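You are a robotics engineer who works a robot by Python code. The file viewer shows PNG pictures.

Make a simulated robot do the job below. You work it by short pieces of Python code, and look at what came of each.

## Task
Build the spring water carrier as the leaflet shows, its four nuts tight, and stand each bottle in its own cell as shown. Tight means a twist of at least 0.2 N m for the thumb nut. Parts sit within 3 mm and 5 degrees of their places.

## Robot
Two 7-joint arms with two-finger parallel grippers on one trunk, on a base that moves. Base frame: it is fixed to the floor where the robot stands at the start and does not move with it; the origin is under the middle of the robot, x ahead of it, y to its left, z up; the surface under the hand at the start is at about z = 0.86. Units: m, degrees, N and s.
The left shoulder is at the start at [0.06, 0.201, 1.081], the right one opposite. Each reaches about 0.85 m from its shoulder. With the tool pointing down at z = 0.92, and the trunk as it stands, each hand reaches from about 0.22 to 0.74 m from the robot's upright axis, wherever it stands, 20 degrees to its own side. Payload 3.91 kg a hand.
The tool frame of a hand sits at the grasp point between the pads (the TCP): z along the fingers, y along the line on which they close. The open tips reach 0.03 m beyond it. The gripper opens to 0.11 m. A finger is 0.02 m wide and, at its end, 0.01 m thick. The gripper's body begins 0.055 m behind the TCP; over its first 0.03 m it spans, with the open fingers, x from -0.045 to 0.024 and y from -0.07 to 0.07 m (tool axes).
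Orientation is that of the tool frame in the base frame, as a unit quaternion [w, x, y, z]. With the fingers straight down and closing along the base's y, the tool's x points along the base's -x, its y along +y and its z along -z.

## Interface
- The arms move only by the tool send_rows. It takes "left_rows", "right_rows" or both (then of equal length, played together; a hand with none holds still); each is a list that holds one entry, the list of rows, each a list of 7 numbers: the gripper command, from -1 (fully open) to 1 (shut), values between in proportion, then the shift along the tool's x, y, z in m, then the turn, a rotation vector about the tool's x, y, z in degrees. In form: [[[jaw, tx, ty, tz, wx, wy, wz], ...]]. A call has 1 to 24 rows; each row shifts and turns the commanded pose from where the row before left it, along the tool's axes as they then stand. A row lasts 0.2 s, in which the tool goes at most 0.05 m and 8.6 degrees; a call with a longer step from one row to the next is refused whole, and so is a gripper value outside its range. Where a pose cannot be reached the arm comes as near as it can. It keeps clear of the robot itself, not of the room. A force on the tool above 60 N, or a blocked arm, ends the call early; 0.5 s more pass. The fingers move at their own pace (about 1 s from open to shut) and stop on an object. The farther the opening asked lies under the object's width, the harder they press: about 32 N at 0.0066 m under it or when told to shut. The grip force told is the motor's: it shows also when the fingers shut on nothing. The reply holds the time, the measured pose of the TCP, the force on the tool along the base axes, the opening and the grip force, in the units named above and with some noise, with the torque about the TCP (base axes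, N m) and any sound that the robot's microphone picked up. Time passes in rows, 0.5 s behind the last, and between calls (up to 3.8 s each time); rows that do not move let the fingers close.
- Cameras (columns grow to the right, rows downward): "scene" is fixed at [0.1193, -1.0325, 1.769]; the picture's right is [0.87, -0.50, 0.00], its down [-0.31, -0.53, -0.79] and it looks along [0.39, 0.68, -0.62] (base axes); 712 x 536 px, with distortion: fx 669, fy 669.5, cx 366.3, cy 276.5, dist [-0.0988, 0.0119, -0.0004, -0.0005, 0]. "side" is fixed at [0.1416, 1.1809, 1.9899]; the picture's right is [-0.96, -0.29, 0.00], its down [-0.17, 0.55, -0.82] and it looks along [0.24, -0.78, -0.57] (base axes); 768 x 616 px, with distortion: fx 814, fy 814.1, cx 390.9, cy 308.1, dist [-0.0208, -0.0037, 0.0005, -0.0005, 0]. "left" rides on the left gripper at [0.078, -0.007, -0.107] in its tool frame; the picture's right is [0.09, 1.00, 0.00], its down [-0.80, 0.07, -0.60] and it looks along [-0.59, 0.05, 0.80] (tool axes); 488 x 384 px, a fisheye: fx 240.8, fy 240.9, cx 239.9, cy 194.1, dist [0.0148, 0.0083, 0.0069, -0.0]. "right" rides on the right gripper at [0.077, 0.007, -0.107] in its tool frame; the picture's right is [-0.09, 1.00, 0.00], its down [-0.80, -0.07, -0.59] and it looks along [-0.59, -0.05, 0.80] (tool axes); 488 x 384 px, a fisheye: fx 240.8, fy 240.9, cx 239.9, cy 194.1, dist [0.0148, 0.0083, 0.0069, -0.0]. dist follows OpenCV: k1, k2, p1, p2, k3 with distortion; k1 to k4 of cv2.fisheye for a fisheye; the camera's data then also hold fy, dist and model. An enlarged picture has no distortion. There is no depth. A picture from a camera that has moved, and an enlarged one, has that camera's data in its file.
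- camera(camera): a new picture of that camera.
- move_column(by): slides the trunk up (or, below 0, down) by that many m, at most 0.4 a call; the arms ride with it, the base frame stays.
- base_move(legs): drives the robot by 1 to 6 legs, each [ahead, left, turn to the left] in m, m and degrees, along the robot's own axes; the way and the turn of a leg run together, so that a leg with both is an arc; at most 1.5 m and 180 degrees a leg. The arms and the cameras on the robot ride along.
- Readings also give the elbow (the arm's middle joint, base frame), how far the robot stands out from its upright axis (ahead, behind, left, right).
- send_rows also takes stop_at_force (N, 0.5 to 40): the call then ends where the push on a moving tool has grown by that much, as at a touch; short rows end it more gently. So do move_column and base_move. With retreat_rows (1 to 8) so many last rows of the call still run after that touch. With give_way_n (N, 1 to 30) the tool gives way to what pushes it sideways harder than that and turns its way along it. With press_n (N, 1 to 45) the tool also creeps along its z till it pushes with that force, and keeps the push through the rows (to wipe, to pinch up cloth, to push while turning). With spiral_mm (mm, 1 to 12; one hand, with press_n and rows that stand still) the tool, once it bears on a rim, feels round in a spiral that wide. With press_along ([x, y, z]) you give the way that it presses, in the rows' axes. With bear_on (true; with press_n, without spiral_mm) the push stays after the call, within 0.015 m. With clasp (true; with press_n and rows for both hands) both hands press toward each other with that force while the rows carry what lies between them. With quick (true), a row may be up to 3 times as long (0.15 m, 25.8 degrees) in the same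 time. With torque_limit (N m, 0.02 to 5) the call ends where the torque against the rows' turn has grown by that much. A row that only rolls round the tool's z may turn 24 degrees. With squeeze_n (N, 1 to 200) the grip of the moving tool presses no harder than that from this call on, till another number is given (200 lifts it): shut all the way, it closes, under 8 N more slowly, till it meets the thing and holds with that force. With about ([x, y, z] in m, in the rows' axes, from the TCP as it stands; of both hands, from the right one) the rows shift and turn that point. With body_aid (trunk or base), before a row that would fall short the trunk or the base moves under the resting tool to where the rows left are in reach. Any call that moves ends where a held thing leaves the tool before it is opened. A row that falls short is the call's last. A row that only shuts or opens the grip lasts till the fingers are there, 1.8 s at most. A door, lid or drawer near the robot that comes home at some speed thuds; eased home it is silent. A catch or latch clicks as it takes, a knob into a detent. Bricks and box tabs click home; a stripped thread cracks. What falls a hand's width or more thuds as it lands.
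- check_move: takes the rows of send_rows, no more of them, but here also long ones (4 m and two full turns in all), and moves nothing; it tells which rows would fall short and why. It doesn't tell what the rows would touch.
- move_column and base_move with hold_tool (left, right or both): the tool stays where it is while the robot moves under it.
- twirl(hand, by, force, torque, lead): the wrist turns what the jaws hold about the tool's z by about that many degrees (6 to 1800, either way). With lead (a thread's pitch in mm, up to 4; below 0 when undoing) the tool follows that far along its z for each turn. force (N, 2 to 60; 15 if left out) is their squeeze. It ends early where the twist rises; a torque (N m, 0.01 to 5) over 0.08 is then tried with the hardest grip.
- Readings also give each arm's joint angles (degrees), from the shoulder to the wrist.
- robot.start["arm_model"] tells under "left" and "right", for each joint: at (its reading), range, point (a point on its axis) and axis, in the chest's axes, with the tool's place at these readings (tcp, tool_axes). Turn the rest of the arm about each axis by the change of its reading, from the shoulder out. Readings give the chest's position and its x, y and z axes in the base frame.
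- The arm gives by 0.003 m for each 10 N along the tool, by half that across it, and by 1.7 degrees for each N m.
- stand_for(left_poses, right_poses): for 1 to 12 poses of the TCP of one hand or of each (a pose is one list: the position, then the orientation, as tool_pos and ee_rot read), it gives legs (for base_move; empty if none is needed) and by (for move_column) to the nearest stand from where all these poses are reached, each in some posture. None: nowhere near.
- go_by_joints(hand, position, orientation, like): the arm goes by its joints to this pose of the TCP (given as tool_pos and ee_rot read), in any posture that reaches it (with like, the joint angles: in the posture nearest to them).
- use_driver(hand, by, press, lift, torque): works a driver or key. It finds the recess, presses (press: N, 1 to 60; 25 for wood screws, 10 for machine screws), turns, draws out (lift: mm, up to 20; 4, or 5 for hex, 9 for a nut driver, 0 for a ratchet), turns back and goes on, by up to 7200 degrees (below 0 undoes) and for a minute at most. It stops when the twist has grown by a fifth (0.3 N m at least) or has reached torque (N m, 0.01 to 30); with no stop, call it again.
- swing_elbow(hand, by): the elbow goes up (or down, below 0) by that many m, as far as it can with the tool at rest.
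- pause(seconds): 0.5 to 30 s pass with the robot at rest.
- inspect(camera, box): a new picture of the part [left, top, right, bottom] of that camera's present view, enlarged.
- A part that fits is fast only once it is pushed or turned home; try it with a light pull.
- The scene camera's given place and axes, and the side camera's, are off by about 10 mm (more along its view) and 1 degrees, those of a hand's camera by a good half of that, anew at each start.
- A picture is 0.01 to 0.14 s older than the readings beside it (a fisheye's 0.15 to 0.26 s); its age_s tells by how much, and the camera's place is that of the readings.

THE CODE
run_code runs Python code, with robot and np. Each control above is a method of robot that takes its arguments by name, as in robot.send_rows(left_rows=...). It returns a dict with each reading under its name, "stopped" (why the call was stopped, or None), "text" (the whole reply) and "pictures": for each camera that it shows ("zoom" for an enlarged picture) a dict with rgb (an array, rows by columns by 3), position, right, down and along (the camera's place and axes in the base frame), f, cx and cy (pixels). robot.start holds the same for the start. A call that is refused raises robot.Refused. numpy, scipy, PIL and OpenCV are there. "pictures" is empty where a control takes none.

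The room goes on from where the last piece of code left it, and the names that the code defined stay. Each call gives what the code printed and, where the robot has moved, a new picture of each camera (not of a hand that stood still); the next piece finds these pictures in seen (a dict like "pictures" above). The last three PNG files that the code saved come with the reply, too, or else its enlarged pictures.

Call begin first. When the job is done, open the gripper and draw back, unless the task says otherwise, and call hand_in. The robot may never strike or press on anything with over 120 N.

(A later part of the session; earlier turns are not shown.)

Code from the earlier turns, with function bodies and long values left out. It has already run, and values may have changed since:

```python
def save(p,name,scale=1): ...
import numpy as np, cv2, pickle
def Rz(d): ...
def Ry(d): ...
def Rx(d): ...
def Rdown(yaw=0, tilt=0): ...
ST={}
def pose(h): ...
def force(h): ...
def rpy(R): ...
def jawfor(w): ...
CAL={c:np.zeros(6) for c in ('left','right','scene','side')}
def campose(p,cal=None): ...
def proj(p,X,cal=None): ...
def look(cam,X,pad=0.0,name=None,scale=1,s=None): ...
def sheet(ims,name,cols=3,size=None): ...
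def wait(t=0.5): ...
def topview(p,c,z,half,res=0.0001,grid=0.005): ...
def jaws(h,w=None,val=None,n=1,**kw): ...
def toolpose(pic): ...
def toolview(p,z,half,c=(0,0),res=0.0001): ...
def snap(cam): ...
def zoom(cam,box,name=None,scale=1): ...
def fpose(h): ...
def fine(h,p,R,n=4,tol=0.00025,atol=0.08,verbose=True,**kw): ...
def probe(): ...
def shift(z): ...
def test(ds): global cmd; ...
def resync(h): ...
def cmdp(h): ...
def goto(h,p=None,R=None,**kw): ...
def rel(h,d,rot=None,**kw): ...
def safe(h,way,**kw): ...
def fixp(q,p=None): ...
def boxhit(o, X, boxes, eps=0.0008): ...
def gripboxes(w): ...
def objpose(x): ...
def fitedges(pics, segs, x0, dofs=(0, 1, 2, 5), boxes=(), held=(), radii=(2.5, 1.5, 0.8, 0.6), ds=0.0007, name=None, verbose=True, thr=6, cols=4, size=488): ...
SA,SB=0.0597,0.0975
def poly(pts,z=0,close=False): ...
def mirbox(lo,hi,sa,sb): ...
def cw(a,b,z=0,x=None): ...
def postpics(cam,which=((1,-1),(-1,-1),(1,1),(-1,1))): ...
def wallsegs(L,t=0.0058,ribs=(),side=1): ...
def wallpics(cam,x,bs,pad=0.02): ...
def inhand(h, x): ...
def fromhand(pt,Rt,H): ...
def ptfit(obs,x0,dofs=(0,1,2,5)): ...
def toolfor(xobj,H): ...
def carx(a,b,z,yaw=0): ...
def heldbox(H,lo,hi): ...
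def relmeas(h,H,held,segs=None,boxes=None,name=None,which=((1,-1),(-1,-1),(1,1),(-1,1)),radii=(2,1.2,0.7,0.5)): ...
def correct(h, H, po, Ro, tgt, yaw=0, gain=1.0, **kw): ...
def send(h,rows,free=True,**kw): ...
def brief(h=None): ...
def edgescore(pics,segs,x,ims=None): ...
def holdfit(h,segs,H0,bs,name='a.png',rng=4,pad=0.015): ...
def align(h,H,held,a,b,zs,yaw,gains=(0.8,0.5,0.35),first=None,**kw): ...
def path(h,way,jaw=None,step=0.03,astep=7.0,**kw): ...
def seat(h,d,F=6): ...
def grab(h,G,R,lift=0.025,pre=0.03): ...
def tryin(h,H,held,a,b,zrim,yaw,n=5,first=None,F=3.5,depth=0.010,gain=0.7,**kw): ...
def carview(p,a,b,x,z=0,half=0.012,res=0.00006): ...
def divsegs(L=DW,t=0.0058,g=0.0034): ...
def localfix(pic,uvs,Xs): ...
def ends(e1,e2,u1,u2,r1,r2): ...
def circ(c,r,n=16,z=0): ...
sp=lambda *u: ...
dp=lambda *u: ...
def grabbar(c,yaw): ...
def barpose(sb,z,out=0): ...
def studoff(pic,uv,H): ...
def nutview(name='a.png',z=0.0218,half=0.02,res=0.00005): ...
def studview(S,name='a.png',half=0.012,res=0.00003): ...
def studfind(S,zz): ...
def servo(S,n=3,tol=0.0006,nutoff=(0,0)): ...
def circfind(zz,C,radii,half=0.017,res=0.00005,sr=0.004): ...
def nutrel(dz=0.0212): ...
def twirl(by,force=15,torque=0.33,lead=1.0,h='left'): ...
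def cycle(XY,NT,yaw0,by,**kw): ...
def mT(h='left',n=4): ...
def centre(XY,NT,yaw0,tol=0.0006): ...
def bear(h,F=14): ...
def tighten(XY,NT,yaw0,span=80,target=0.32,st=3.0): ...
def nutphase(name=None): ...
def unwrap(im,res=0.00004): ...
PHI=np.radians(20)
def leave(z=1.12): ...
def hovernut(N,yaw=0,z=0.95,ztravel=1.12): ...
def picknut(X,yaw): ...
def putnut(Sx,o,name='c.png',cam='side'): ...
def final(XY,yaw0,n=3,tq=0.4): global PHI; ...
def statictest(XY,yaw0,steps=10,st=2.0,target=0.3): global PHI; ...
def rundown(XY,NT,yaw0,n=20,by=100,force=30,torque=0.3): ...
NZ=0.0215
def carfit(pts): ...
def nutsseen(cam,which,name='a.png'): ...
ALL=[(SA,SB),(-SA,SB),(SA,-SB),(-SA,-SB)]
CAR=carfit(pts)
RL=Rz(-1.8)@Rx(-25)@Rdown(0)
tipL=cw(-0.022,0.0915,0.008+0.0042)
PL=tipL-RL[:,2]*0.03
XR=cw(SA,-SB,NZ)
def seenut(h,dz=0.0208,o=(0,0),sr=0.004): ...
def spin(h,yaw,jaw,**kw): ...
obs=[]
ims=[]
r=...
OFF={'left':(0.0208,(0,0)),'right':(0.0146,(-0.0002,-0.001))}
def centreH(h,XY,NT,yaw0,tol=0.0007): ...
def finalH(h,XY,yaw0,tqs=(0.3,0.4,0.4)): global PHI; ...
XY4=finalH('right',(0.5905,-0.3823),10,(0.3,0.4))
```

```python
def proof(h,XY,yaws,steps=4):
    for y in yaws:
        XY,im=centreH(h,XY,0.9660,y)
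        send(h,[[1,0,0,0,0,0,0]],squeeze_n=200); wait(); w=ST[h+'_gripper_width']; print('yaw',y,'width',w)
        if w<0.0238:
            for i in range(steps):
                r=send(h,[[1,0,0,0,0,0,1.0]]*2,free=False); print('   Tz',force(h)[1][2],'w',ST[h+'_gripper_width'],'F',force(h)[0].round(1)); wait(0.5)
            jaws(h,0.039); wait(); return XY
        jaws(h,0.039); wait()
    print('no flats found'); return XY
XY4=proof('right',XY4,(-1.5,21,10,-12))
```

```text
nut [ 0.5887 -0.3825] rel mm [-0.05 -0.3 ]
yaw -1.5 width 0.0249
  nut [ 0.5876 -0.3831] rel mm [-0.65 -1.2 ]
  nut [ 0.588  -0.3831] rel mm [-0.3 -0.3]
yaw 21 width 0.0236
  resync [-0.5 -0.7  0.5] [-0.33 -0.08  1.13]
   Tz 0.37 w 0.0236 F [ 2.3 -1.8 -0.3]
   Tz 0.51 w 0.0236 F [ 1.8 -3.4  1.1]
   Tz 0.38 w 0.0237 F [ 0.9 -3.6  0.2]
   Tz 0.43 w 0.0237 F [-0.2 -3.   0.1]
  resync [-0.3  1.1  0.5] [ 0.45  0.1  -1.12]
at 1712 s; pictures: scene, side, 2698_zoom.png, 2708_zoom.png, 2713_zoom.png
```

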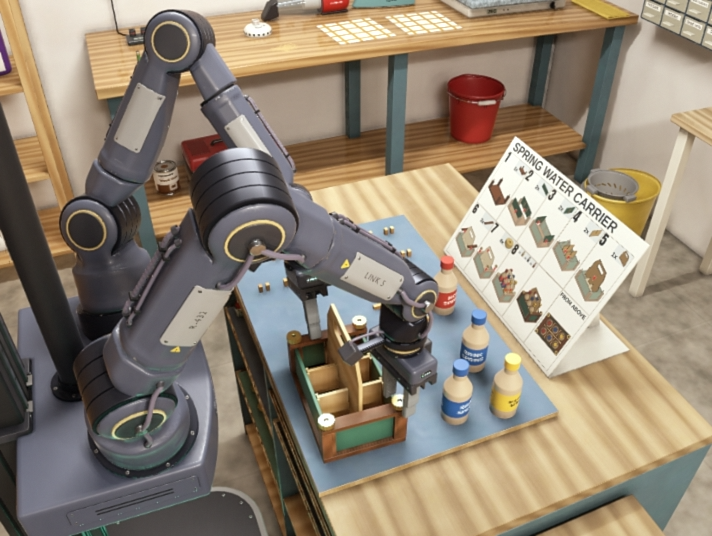

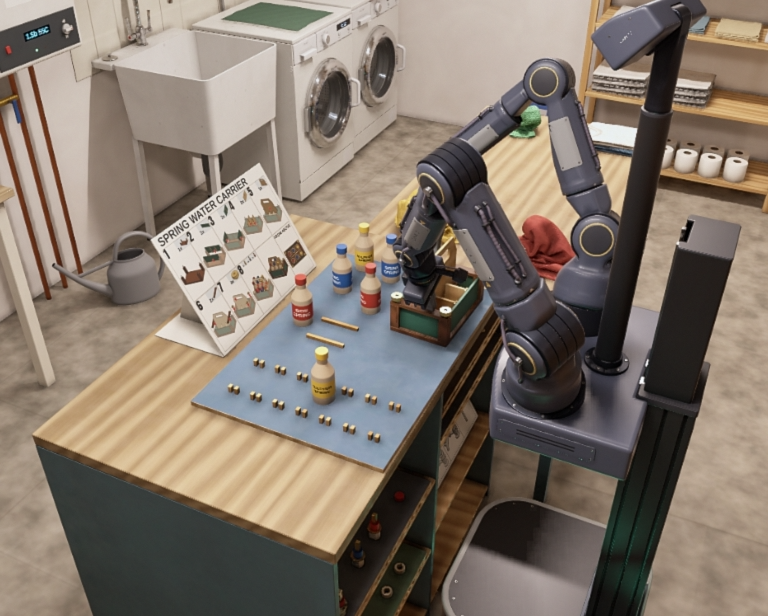

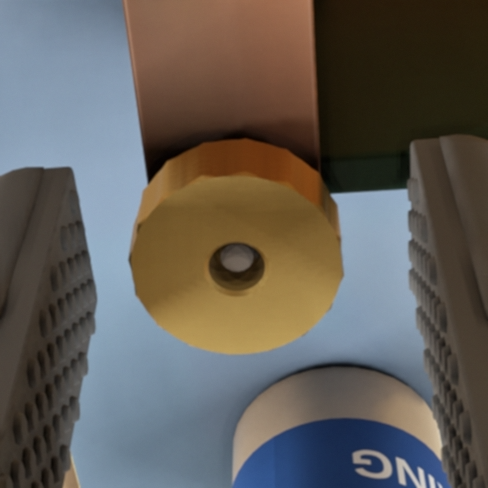

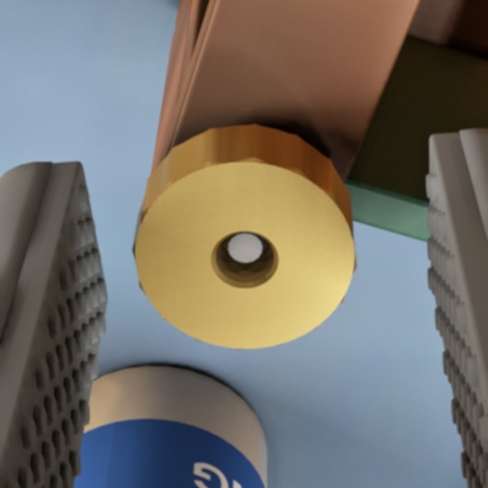

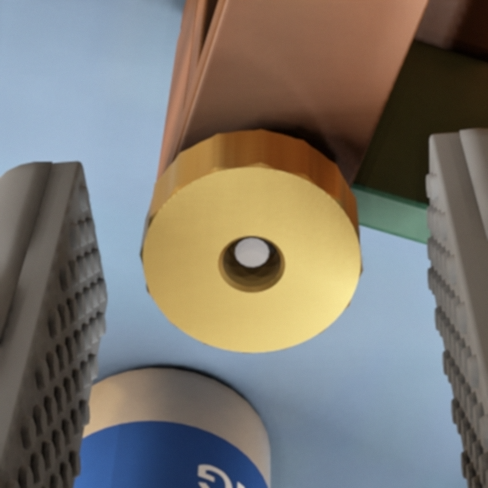

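```python
r=rel('right',(0,0,0.045),step=0.01,stop_at_force=5); print(r['stopped'])
X3=np.array([0.4683,-0.3790])
safe('right',[(np.array([0.53,-0.40,1.04]),Rdown(45)),(np.array([X3[0],X3[1],1.03]),Rdown(75))],step=0.03); wait()
r=goto('right',np.array([X3[0],X3[1],0.9872]),Rdown(75),step=0.008,stop_at_force=4); wait(); brief('right')
if not r['stopped']:
    r=spin('right',0,jawfor(0.039),stop_at_force=5); print('clear',r['stopped'])
    if not r['stopped']: XY3=finalH('right',X3,75,(0.3,0.4))
```

```text
None
right p [ 0.467  -0.378   0.9876] rpy [ 0.03 -0.16 74.93] F [ 1.1 -0.4 -0.9] T [-0.01 -0.03 -0.02] w 0.0393 gf 0.1
clear None
  nut [ 0.4679 -0.3794] rel mm [-1.1  0. ]
  nut [ 0.4676 -0.3799] rel mm [ 0.35 -0.65]
  nut [ 0.4685 -0.3801] rel mm [0.6  0.05]
  twirl: fingers rolled: 70.0 | strokes: 2 stopped None p [ 0.4672 -0.3793  0.9875] yaw 4.8 t 1734.1
  nut [ 0.4674 -0.3794] rel mm [-1.05  0.5 ]
  nut [ 0.4672 -0.3799] rel mm [-0.5 -1.1]
  nut [ 0.467 -0.38 ] rel mm [-0.1  0.3]
  twirl: fingers rolled: 70.0 | strokes: 2 stopped None p [ 0.4679 -0.3786  0.9881] yaw 36.3 t 1754.8
  nut [ 0.4667 -0.3791] rel mm [-0.6   0.75]
  nut [ 0.4666 -0.3791] rel mm [-0.6  0.7]
  nut [ 0.467  -0.3788] rel mm [ 0.05 -0.35]
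  twirl: fingers rolled: 1.0 | strokes: 2 | stopped: the twist at the wrist rose to the torque asked for stopped the twist at the wrist rose to the torque asked for p [ 0.4671 -0.3785  0.9875] yaw 71.7 t 1769.0
  nut [ 0.4667 -0.381 ] rel mm [-1.4  -0.45]
  nut [ 0.4652 -0.3799] rel mm [-0.4  -0.55]
  twirl: fingers rolled: 70.0 | strokes: 2 stopped None p [ 0.4676 -0.3782  0.9897] yaw 35.1 t 1786.8
  nut [ 0.4657 -0.3799] rel mm [1.15 1.35]
  nut [ 0.4657 -0.3804] rel mm [0.9 0.8]
  nut [ 0.4653 -0.3789] rel mm [-0.45  0.1 ]
  twirl: fingers rolled: 2.0 | strokes: 2 | stopped: the twist at the wrist rose to the torque asked for stopped the twist at the wrist rose to the torque asked for p [ 0.4679 -0.3799  0.9883] yaw 61.3 t 1801.5
  nut [ 0.4664 -0.3797] rel mm [ 1.85 -0.3 ]
  nut [ 0.4662 -0.3792] rel mm [ 0.55 -0.5 ]
  nut [ 0.4658 -0.3794] rel mm [-0.5 -0.6]
left p [ 0.5142 -0.1783  0.9827] rpy [-25.25  -0.3   -1.78] F [-0.3  0.2 14.7] T [-0.05  0.07 -0.01] w 0.0 gf 22.6
right p [ 0.4663 -0.3788  0.9878] rpy [-0.06 -0.1  75.09] F [0.1 0.1 0.4] T [ 0.   -0.02 -0.01] w 0.039 gf 0.1
at 1806 s; pictures: scene, right, side, a.png
```

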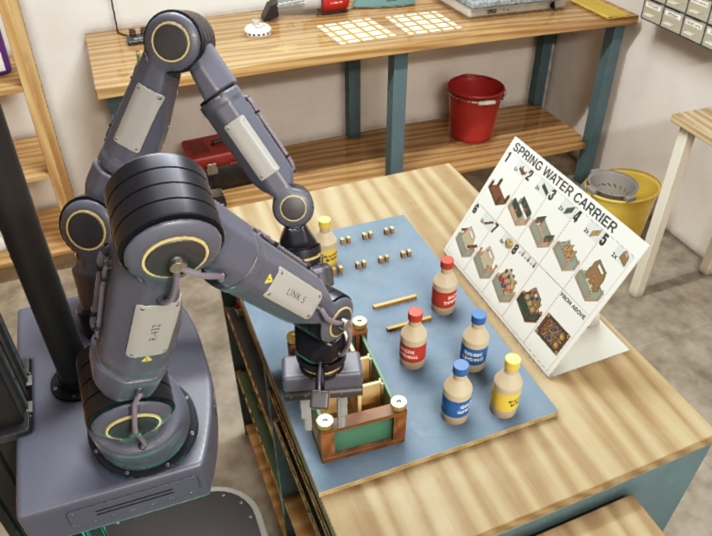

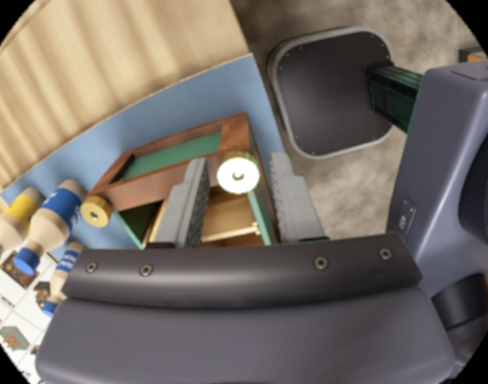

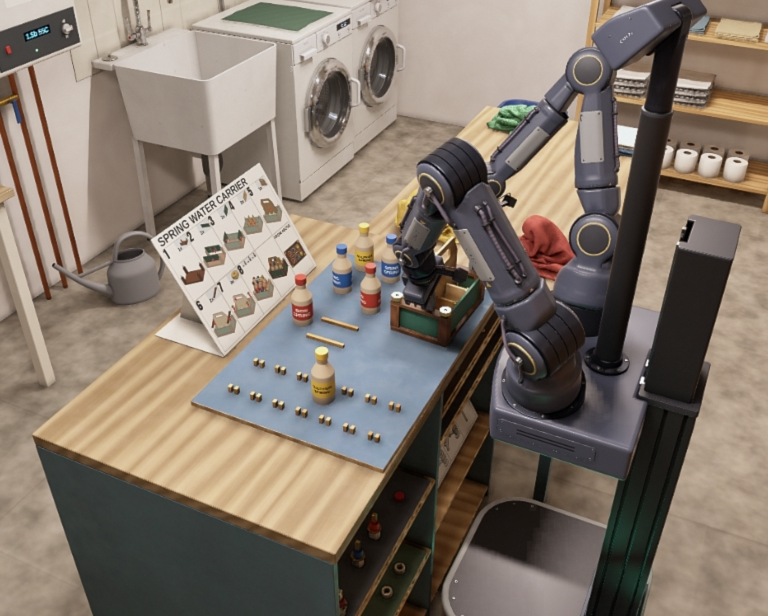

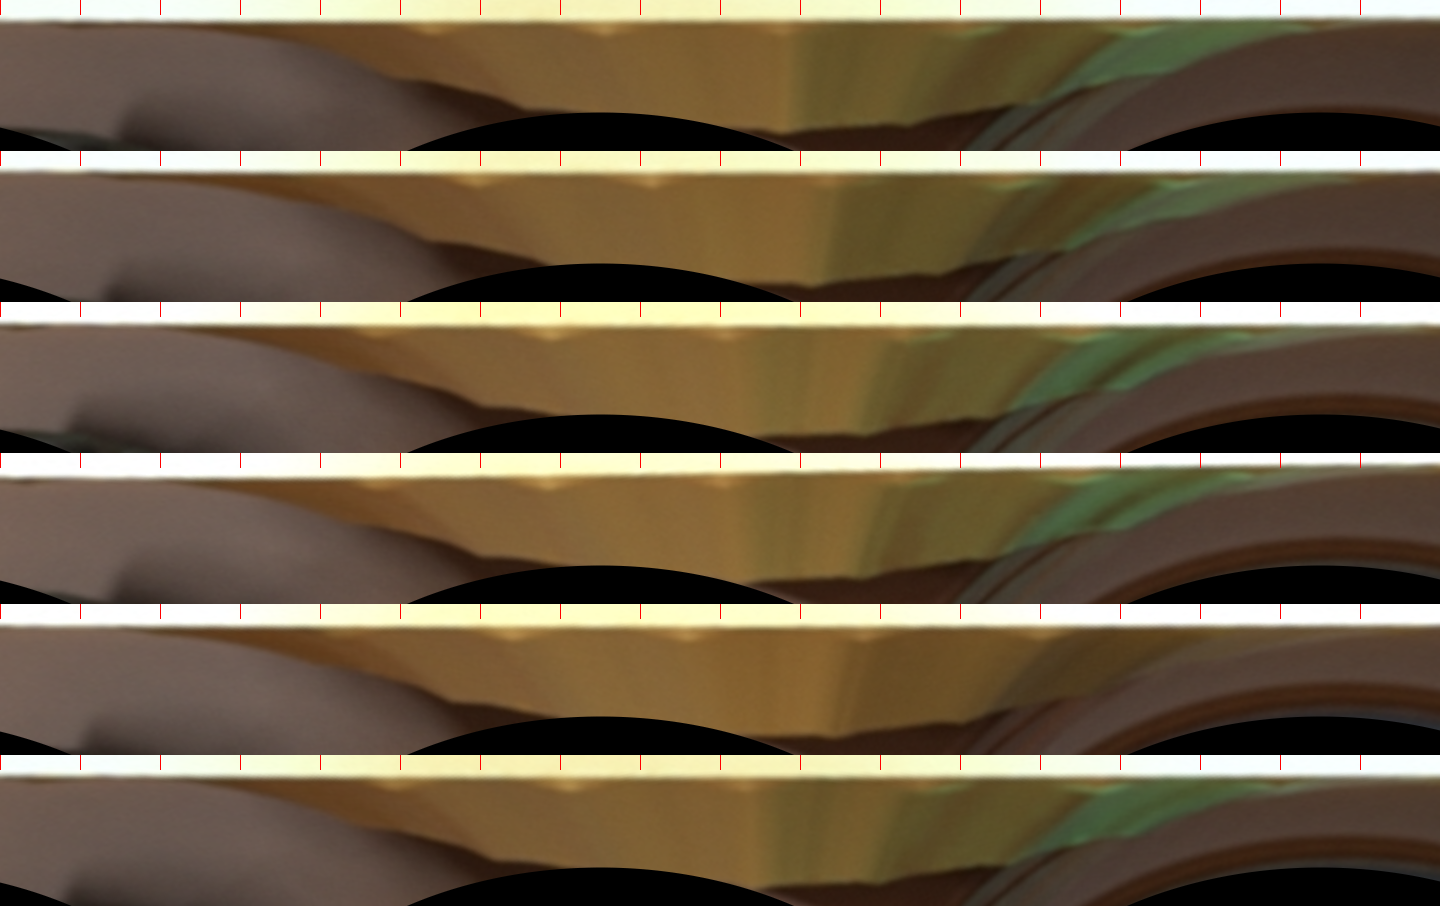

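```python
XY3=proof('right',XY3,(60,38,49,71)); brief()
s=look('scene',[cw(0,-SB,0.01)],pad=0.09,name='a.png',scale=1.3)
```

```text
nut [ 0.4652 -0.3789] rel mm [ 0.8  -0.65]
  nut [ 0.4651 -0.3787] rel mm [0.2 0.8]
  nut [ 0.4657 -0.3788] rel mm [-0.1  0. ]
yaw 60 width 0.0231
   Tz 0.36 w 0.0231 F [0.4 0.7 2.4]
   Tz 0.39 w 0.0233 F [ 2.3 -1.5  3.5]
   Tz 0.42 w 0.0234 F [-0.7  0.3  2. ]
   Tz 0.45 w 0.0234 F [-0.1 -0.4  1.7]
left p [ 0.5142 -0.1783  0.9827] rpy [-25.26  -0.22  -1.91] F [ 0.5 -0.8 13.5] T [-0.02  0.05 -0.04] w 0.0 gf 22.8
right p [ 0.4665 -0.3791  0.9868] rpy [ 0.19  0.17 51.68] F [-0.   0.3 -0.3] T [-0.    0.01 -0.01] w 0.0393 gf 0.1
at 1816 s; pictures: scene, right, side, a.png
```

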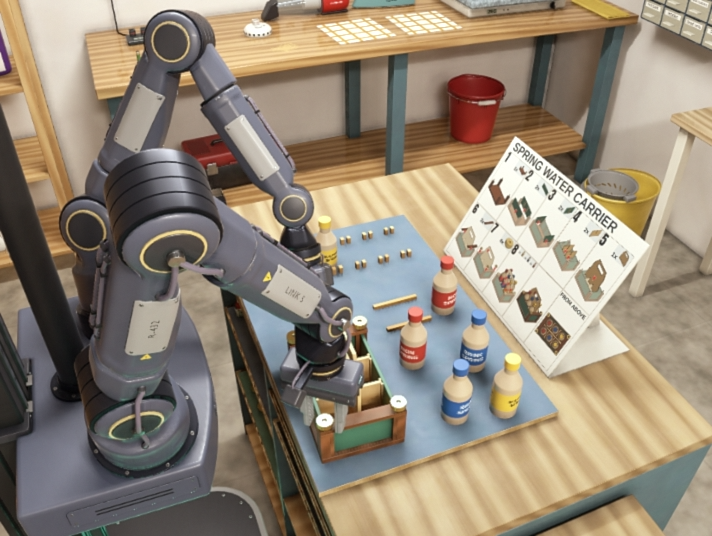

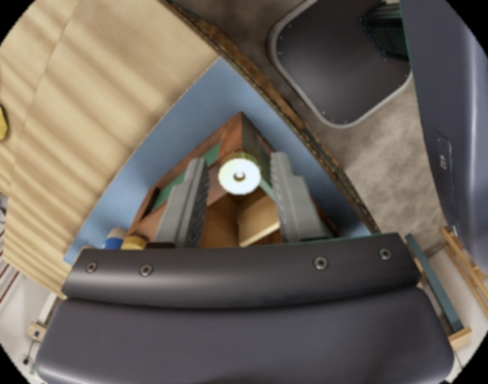

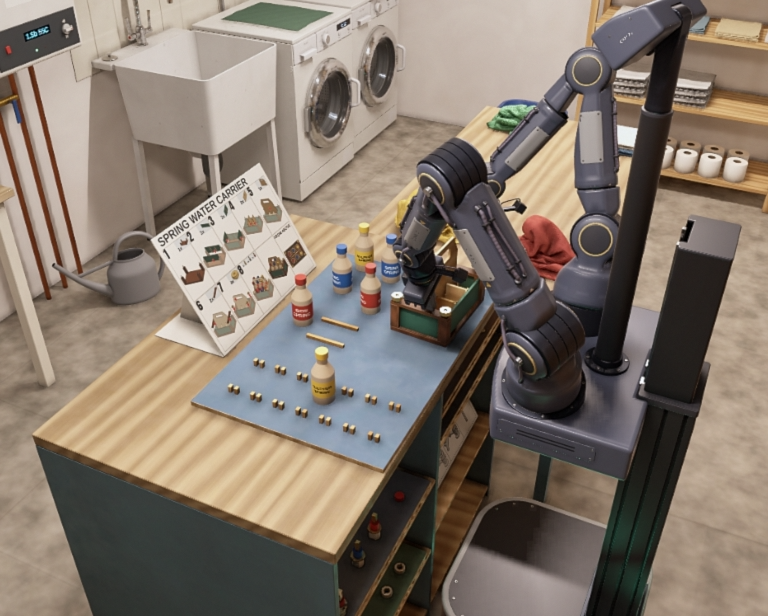

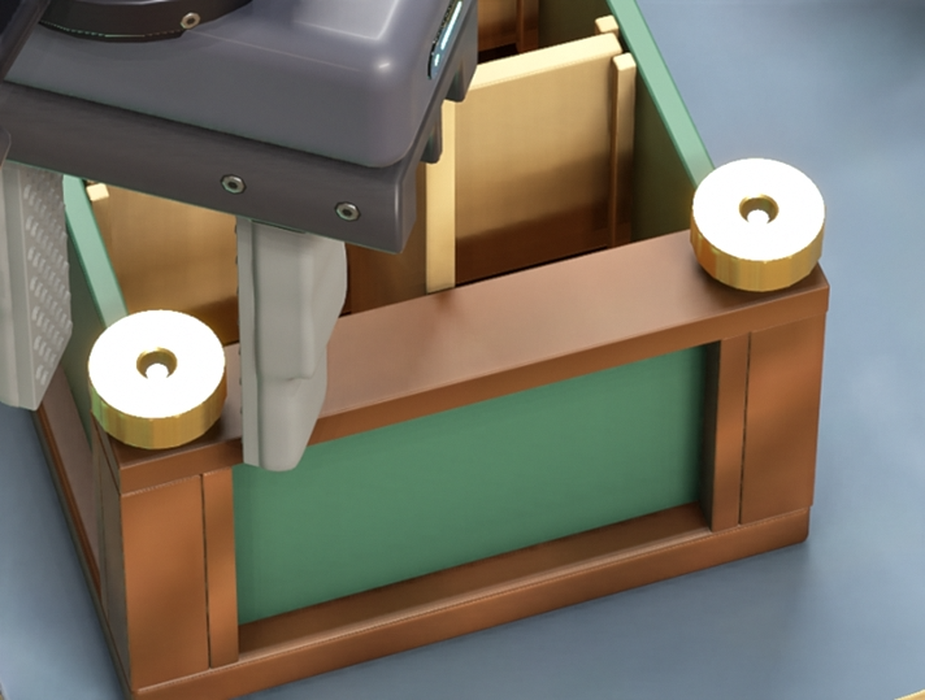

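```python
r=rel('right',(0,0,0.045),step=0.01,stop_at_force=5); print(r['stopped'])
p,R=cmdp('right')
safe('right',[(p+[0,-0.02,0.10],R),(np.array([0.40,-0.58,1.15]),Rdown(0))],step=0.035)
resync('left'); r=rel('left',(0,0.002,0.025),step=0.005); brief('left')
p,R=cmdp('left')
safe('left',[(p+[0,0.04,0.11],R),(np.array([0.58,-0.17,1.13]),Rdown(0)),(np.array([0.585,-0.28,1.125]),Rdown(0))],step=0.035); jaws('left',val=-1); wait()
pts=nutsseen('left',ALL,None); CAR=carfit(pts)
zoom('scene',(500,290,600,380),'a.png',1.3); zoom('scene',(445,135,650,375),'b.png',1.8)
print(CAL if 'CAL' in globals() else None)
import dis
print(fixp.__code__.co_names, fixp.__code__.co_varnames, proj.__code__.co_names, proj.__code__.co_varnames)
```

```text
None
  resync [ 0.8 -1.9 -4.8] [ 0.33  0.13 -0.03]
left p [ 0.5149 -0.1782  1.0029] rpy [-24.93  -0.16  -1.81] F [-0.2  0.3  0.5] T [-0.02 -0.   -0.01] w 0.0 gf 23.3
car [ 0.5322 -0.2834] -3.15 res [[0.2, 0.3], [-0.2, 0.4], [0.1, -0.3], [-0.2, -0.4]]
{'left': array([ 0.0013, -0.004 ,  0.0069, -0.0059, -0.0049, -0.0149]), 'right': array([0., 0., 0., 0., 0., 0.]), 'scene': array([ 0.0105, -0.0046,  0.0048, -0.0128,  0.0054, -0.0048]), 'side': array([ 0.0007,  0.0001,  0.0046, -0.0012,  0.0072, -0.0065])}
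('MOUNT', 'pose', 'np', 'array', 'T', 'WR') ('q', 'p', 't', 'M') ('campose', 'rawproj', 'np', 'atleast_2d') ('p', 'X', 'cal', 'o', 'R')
at 1828 s; pictures: scene, right, left, side, a.png, b.png
```

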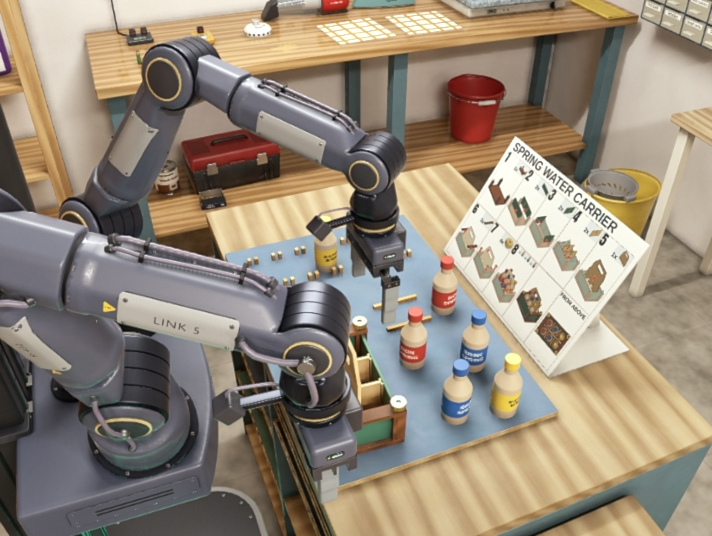

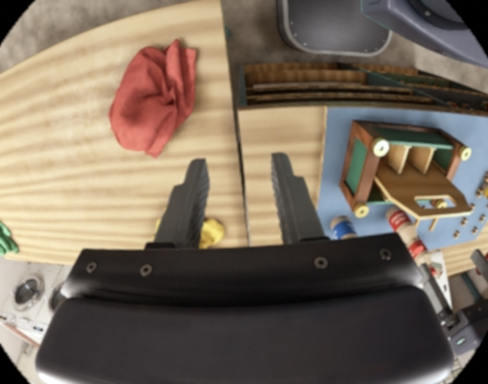

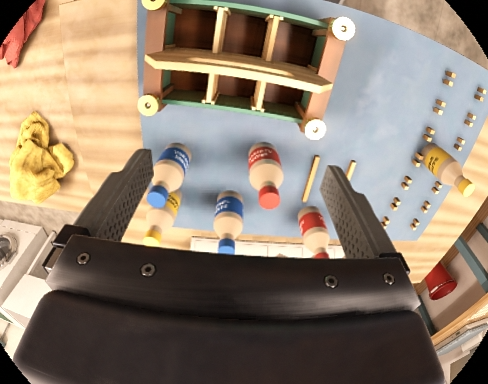

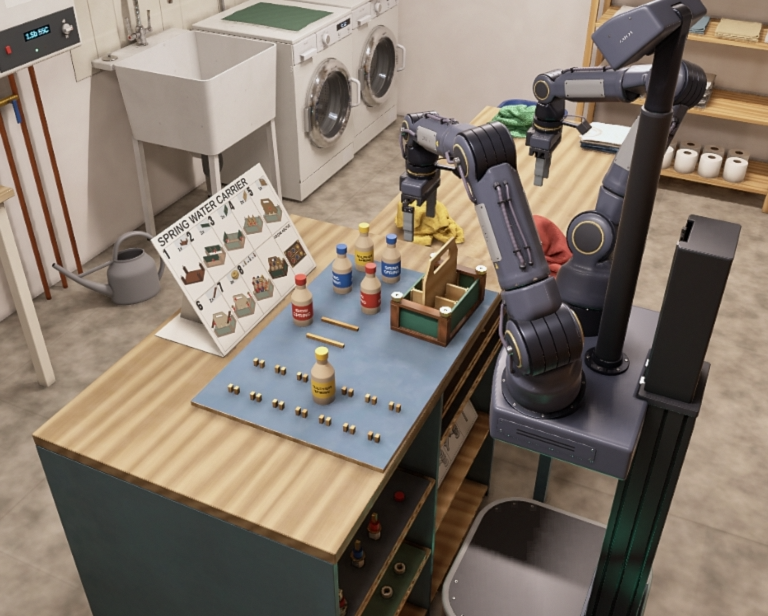

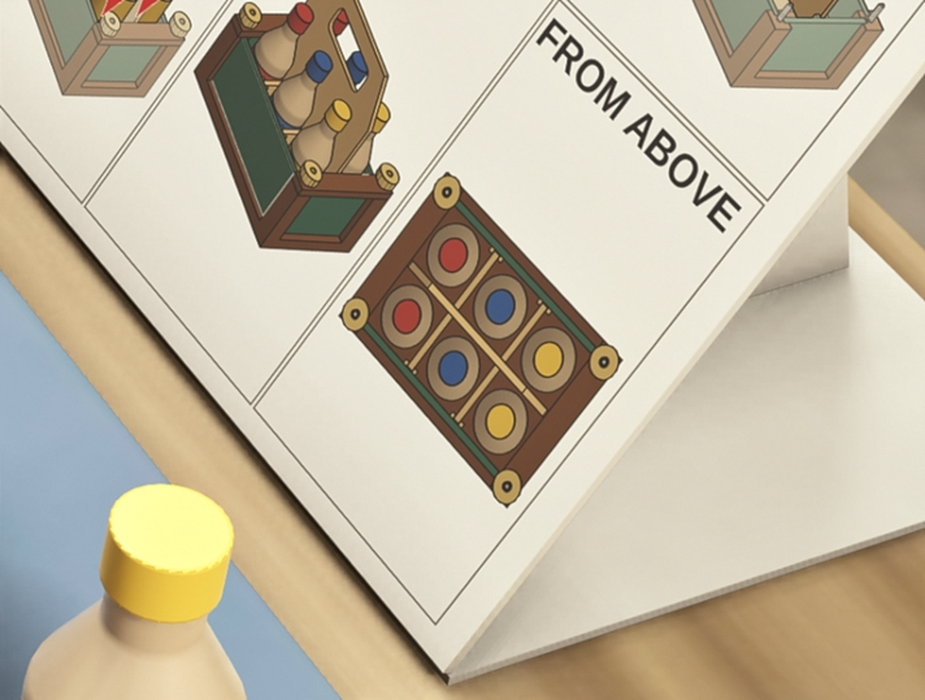

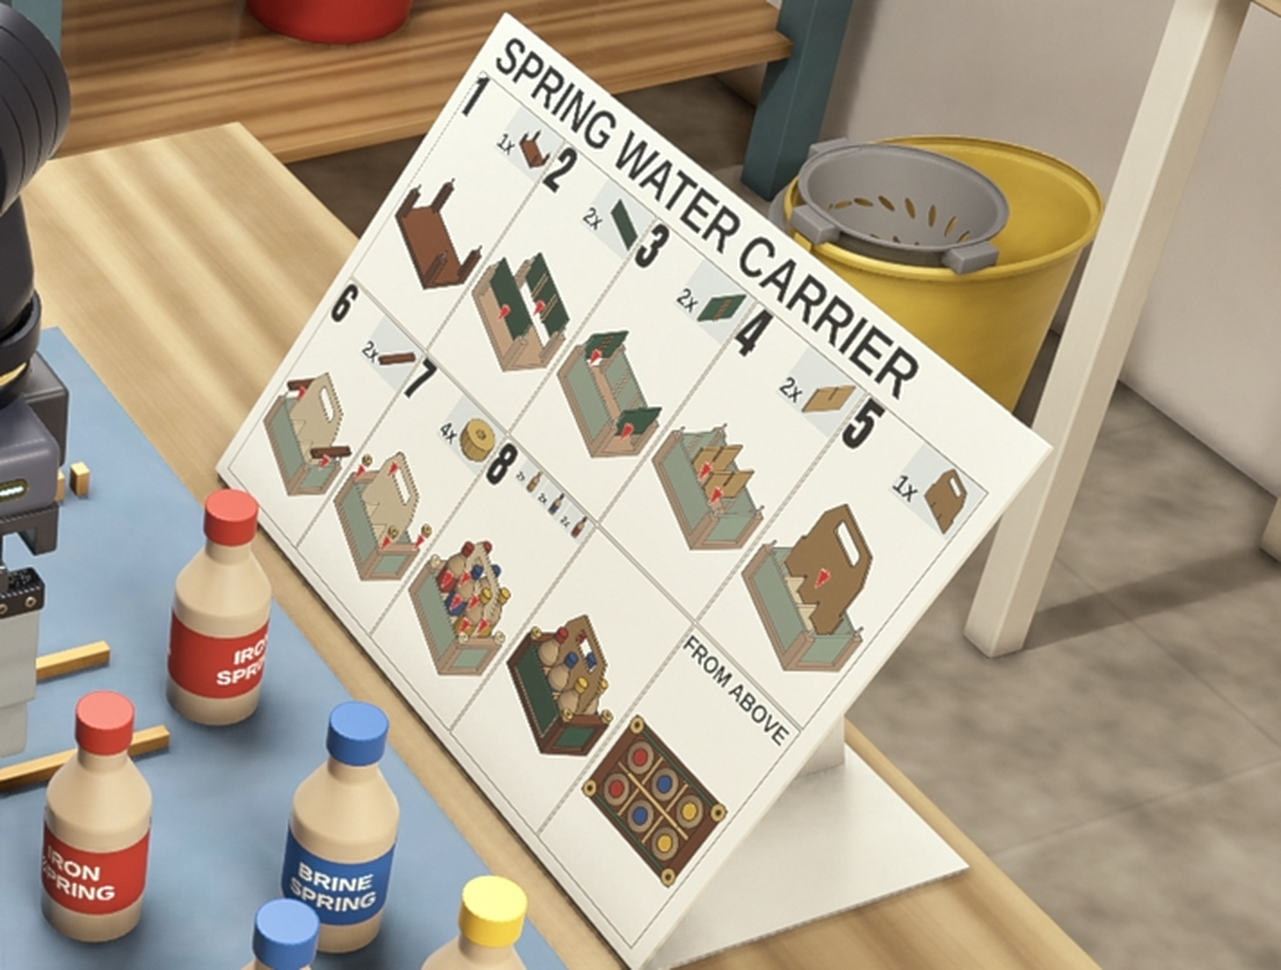

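```python
NZ=0.0223
pts=nutsseen('left',ALL,None); CAR=carfit(pts)
BOT={'RB':(0.8034,-0.119),'RA':(0.6839,-0.231),'BA':(0.6986,-0.3722),'BB':(0.7848,-0.2767),'YB':(0.7835,-0.3911),'YA':(0.630,0.096)}
CZ=0.997
def capfind(cam,XY,z=CZ,r=0.0135,sr=0.006):
    C=np.array([XY[0],XY[1],z]); zz=look(cam,[C],pad=0.028); X=circfind(zz,C,[r],half=0.016+sr,sr=sr)
    im=topview(zz,X,X[2],0.02,res=0.0001,grid=0).copy(); cv2.circle(im,(200,200),int(r/0.0001),(0,255,0),1); return X,im,zz
ims=[]
for k in ['RA','BA','BB','YB','YA']:
    X,im,zz=capfind('left',BOT[k]); print(k,X); ims.append(im)
sheet(ims,'a.png',3,400)
look('scene',[np.array([*BOT['RA'],0.935])],pad=0.07,name='b.png',scale=1.3);
```

```text
car [ 0.5322 -0.2834] -3.15 res [[0.0, 0.0], [-0.0, 0.1], [-0.0, -0.1], [-0.0, -0.1]]
RA [ 0.6828 -0.2319  0.997 ]
BA [ 0.698  -0.3723  0.997 ]
BB [ 0.7846 -0.2774  0.997 ]
YB [ 0.7828 -0.3913  0.997 ]
YA [0.6293 0.0927 0.997 ]
at 1828 s; pictures: a.png, b.png
```

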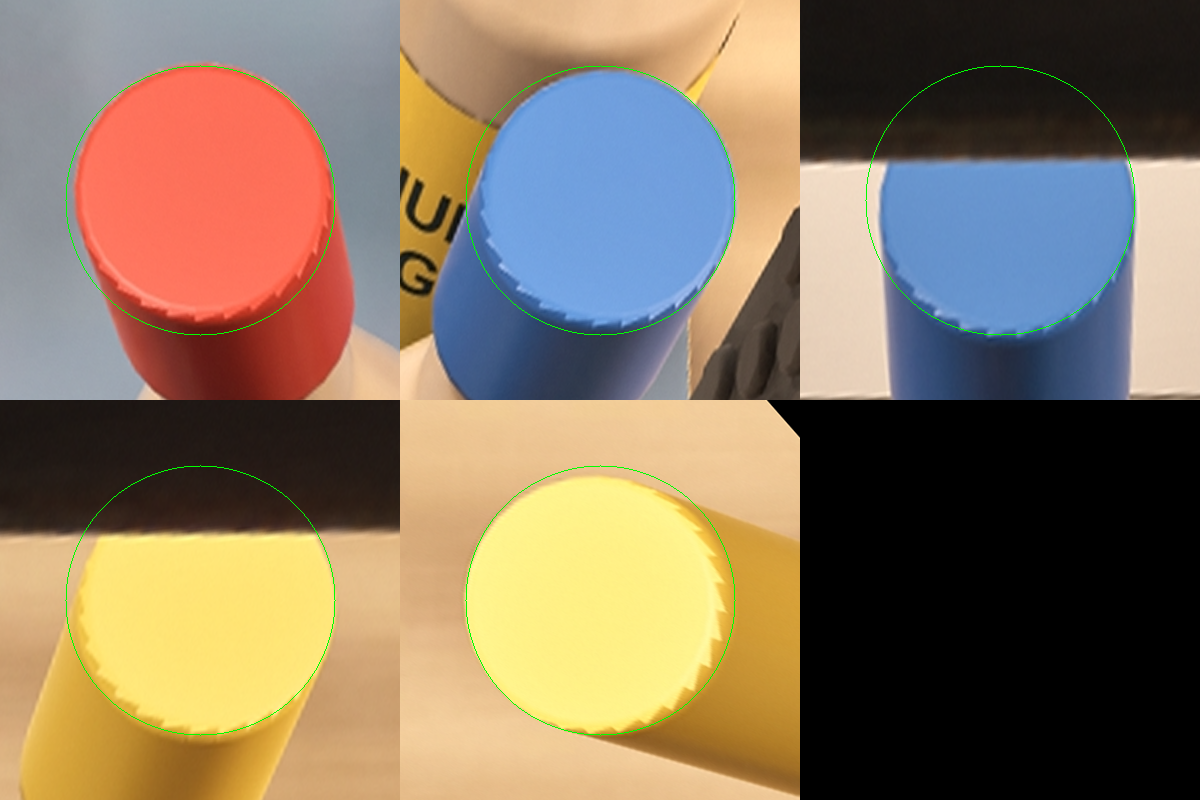

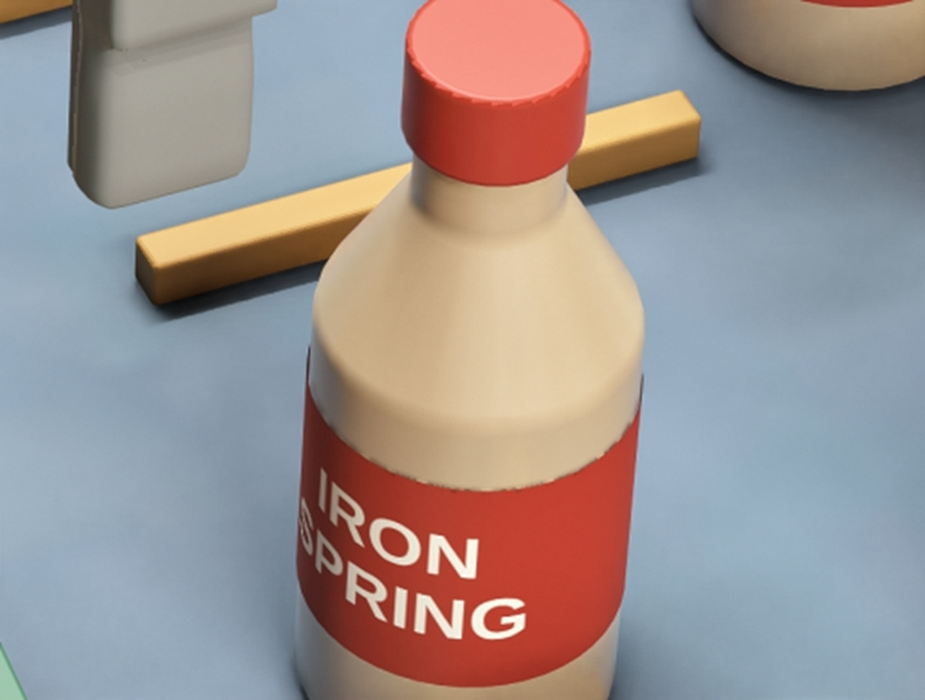

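```python
RC=0.0128
KN={}
for k in ['RA','BA']:
    X,im,zz=capfind('left',BOT[k],r=RC); KN[k]=X; print(k,X)
for (a,b),X in pts: KN[(a,b)]=cw(a,b,NZ)
safe('left',[(np.array([0.62,0.09,1.12]),Rdown(0))],jaw=jawfor(0.05),step=0.04)
from scipy.optimize import least_squares
ROBS=[]; ims=[]
def robs():
    s=snap('right')
    for k,X in KN.items():
        uv=proj(s,X)[0]
        if not(25<uv[0]<463 and 20<uv[1]<228): continue
        if uv[1]>135 and (abs(uv[0]-120)<55 or abs(uv[0]-358)<55): continue
        zz=look('right',[X],pad=0.03)
        Y=circfind(zz,X,[RC] if isinstance(k,str) else [0.0039,0.0126],half=0.028,sr=0.012,res=0.0001)
        im=topview(zz,Y,Y[2],0.02,res=0.0002,grid=0).copy(); cv2.circle(im,(100,100),64,(0,255,0),1); ims.append(im)
        ROBS.append((zz,proj(zz,Y)[0],X,k,Y))
for p,y in [((0.56,-0.40,1.13),0),((0.63,-0.30,1.125),0),((0.55,-0.30,1.125),-70),((0.58,-0.28,1.125),60),((0.72,-0.33,1.10),0),((0.70,-0.37,1.06),0)]:
    safe('right',[(np.array(p),Rdown(y))],jaw=-1,step=0.04); wait(); robs()
for o in ROBS: print(o[3],((o[4]-o[2])*1000).round(1))
sheet(ims,'a.png',7,200)
```

```text
RA [ 0.6837 -0.2321  0.997 ]
BA [ 0.6983 -0.373   0.997 ]
BA [ 4.1 -0.4  0. ]
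(0.0597, 0.0975) [3.1 4.4 0. ]
(-0.0597, 0.0975) [0.7 4.6 0. ]
(0.0597, -0.0975) [1.7 0.5 0. ]
(-0.0597, -0.0975) [0. 1. 0.]
BA [ 3.7 -1.7  0. ]
(0.0597, 0.0975) [2.4 1.9 0. ]
(0.0597, -0.0975) [ 1.5 -1.   0. ]
RA [ 3.2 -1.9  0. ]
(0.0597, 0.0975) [ 1.6 -1.3  0. ]
(0.0597, -0.0975) [ 0.9 -4.2  0. ]
RA [3.2 1.2 0. ]
BA [ 2.5 -1.5  0. ]
(0.0597, 0.0975) [1.5 2.5 0. ]
(-0.0597, 0.0975) [-0.6  3.2  0. ]
(0.0597, -0.0975) [ 0.5 -0.7  0. ]
RA [2.4 0.8 0. ]
BA [ 1.9 -2.   0. ]
RA [4.  0.9 0. ]
BA [ 3.3 -2.4  0. ]
(0.0597, 0.0975) [2. 2. 0.]
at 1847 s; pictures: scene, right, left, side, a.png
```

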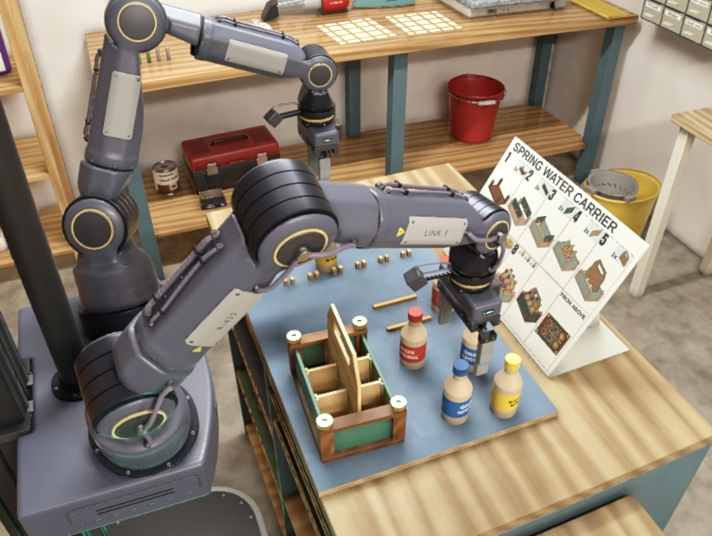

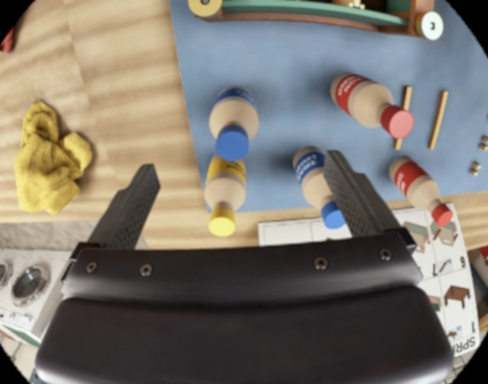

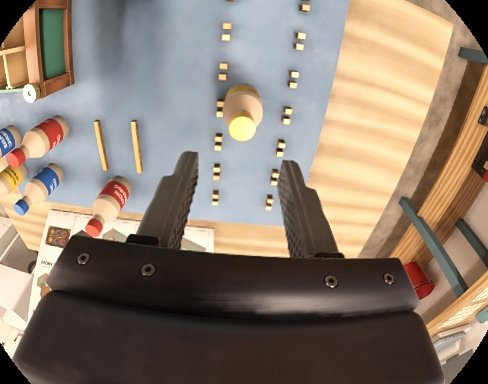

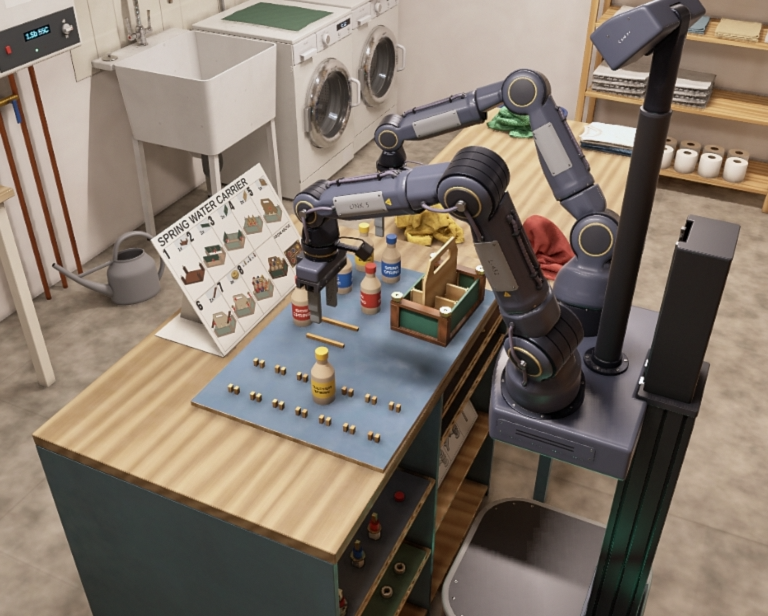

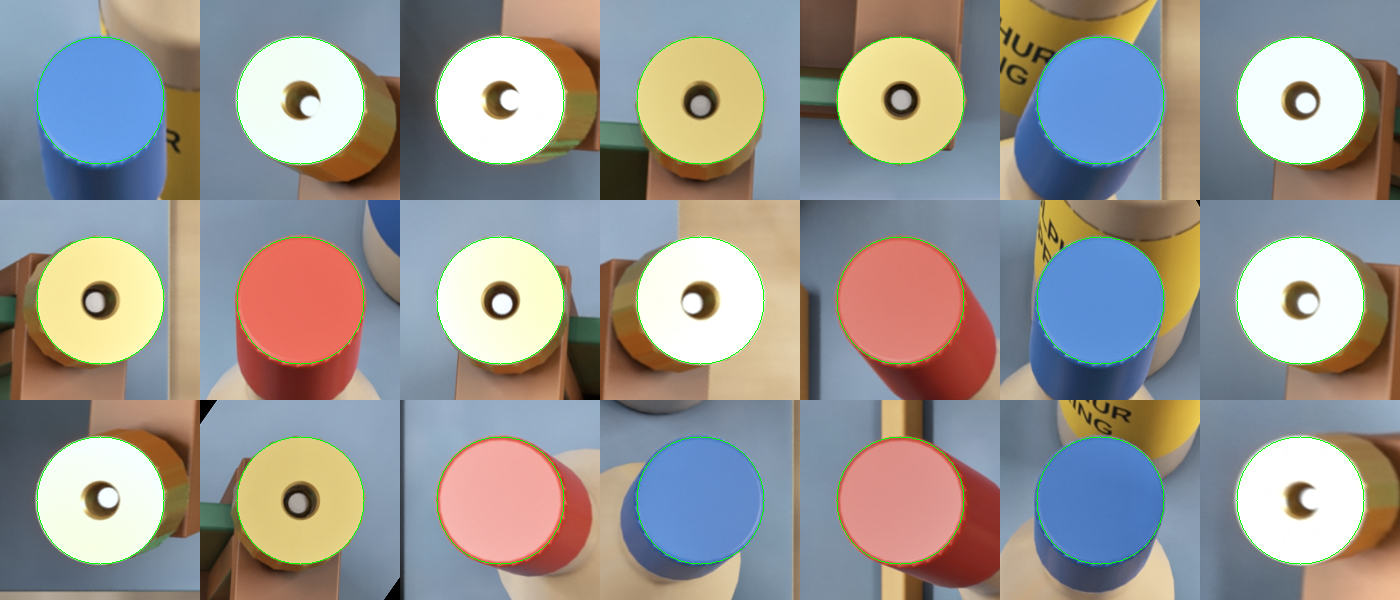

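```python
s=snap('right'); p,R=toolpose(s)
ex=(s,proj(s,p+R@np.array([-0.0041,-0.0014,0.0208]))[0],p+R@np.array([0,0,0.0203]))
def res(c):
    out=[]
    for o in ROBS:
        zz,uv,X=o[:3]; d=np.linalg.norm(X-campose(zz,c[:6])[0])
        out+=list((proj(zz,X+np.array([c[6],c[7],0]),cal=c[:6])[0]-uv)/zz['f']*d*1000)
    out+=list(3*(proj(ex[0],ex[2],cal=c[:6])[0]-ex[1])/240*150)
    out+=list(c[:3]/0.008)+list(c[3:6]/0.012)+list(c[6:]/0.0007)
    return np.array(out)
sol=least_squares(res,np.zeros(8),x_scale=0.001); print(sol.x); print(res(sol.x).round(1)); print(np.std(res(sol.x)[:-10]))
CAL['right']=sol.x[:6].copy(); OFF['right']=(0.0208,(0,0))
ims=[]
for k in ['BA','YB','RA']:
    X,im,zz=capfind('right',BOT[k],r=RC); print(k,X); ims.append(im)
X,im,zz=capfind('left',BOT['YA'],r=RC); print('YA',X); ims.append(im); BOT['YA']=X[:2]
sheet(ims,'a.png',4,400)
```

```text
[ 0.0021 -0.0044  0.0009 -0.0076 -0.0064 -0.0067  0.0002 -0.0007]
[-0.6 -0.6 -2.3  0.7 -2.1  1.9 -1.   0.7 -1.5  1.9 -0.2 -1.2 -1.  -0.3 -0.4 -0.1  0.   0.6  0.6 -0.1  0.5 -0.9  0.6 -0.9  2.   0.9 -0.4 -0.7 -0.8 -0.1 -0.1
  1.  -0.3  0.3  0.3  0.3  1.3 -0.5  0.6 -0.2  3.8 -2.2 -0.2 -0.3  0.3 -0.5  0.1 -0.6 -0.5 -0.6  0.4 -1.1]
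1.1577625850142912
BA [ 0.6988 -0.3742  0.997 ]
YB [ 0.7837 -0.3937  0.997 ]
RA [ 0.6839 -0.234   0.997 ]
YA [0.6287 0.095  0.997 ]
at 1847 s; pictures: a.png
```

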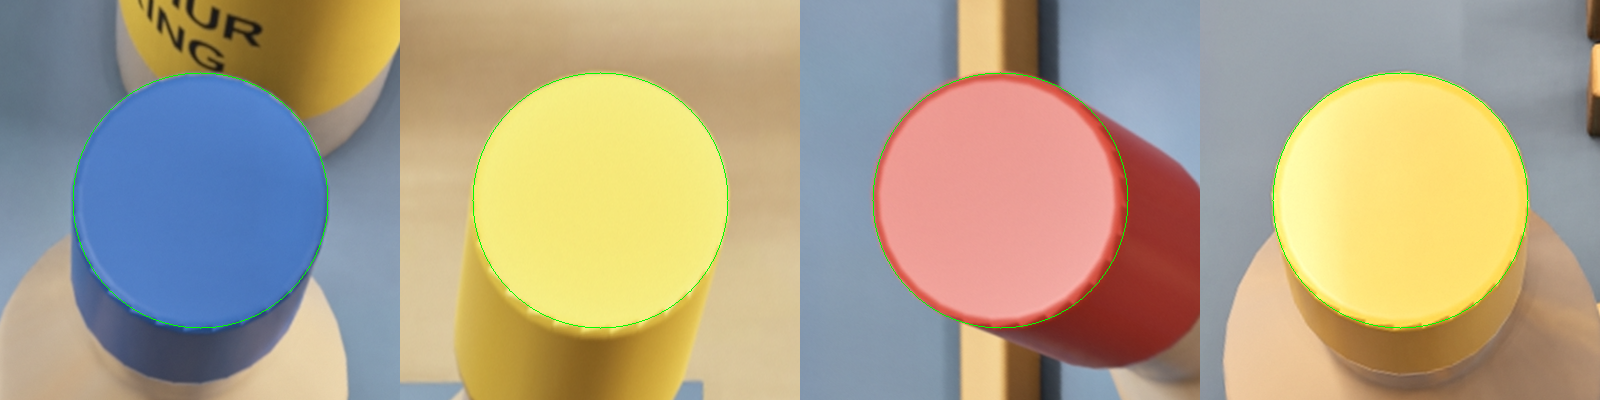

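```python
GZ=0.011   # TCP above the cap's top
def pickbottle(h,XY,yaw=0,lift=0.02):
    safe(h,[(np.array([XY[0],XY[1],1.05]),Rdown(yaw))],jaw=jawfor(0.048),step=0.03); wait()
    for z in (1.05,CZ+GZ):
        if z<1.04:
            r=rel(h,(0,0,z-cmdp(h)[0][2]),step=0.008,stop_at_force=3,free=False); wait()
            if r['stopped']: raise Exception('touch on the way down')
        for i in range(3):
            X,im,zz=capfind(h,XY,r=RC); p=toolpose(zz)[0]; e=(X-p)[:2]; XY=X[:2]; print('  cap',X[:2].round(4),'rel',(e*1000).round(2))
            if np.linalg.norm(e)<0.0009 or i==2: break
            rel(h,(0.8*e[0],0.8*e[1],0),free=False); wait()
    F0=force(h)[0]
    send(h,[[jawfor(0.031),0,0,0,0,0,0]]); send(h,[[1,0,0,0,0,0,0]],squeeze_n=200); wait(); brief(h)
    zg=pose(h)[0][2]
    r=rel(h,(0,0,lift),step=0.005,stop_at_force=8); wait(); brief(h)
    if r['stopped']: raise Exception('stuck')
    return zg-0.8725
def bottomview(h,BL,name='a.png'):
    s=snap(h); p,R=toolpose(s)
    zz=look(h,[p+R@np.array([0,0,BL]),p+R@np.array([0,0,0.06])],pad=0.035)
    im=toolview(zz,BL,0.04,res=0.0001).copy(); cv2.circle(im,(400,400),240,(255,0,0),1); save(im,name); return zz
BL=pickbottle('right',BOT['BA']); print(BL)
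zz=bottomview('right',BL); p=pose('right')[0]
z=look('scene',[p-[0,0,0.07]],pad=0.085); im=z['rgb'].copy(); R=pose('right')[1]
for zt,rr in ((BL,0.024),(0.06,0.024)):
    for q in proj(z,np.array([p+R@np.array([rr*np.cos(t),rr*np.sin(t),zt]) for t in np.linspace(0,6.28,60)])): cv2.circle(im,(int(q[0]),int(q[1])),1,(0,255,0),-1)
save(im,'b.png',1.4)
```

```text
cap [ 0.6981 -0.3732] rel [ 0.3  -2.45]
  cap [ 0.6976 -0.3738] rel [0.11 0.11]
  cap [ 0.6976 -0.3721] rel [-0.44  0.68]
right p [ 0.6979 -0.3728  1.008 ] rpy [-0.13  0.22  0.01] F [ 0.6 -0.6 -0.2] T [ 0.02 -0.04  0.  ] w 0.025 gf 32.6
right p [ 0.6984 -0.3742  1.0288] rpy [-0.25  0.21  0.01] F [ 0.4  0.4 -3.1] T [ 0.01 -0.01  0.  ] w 0.025 gf 32.3
0.13549999999999995
at 1856 s; pictures: scene, right, side, a.png, b.png
```

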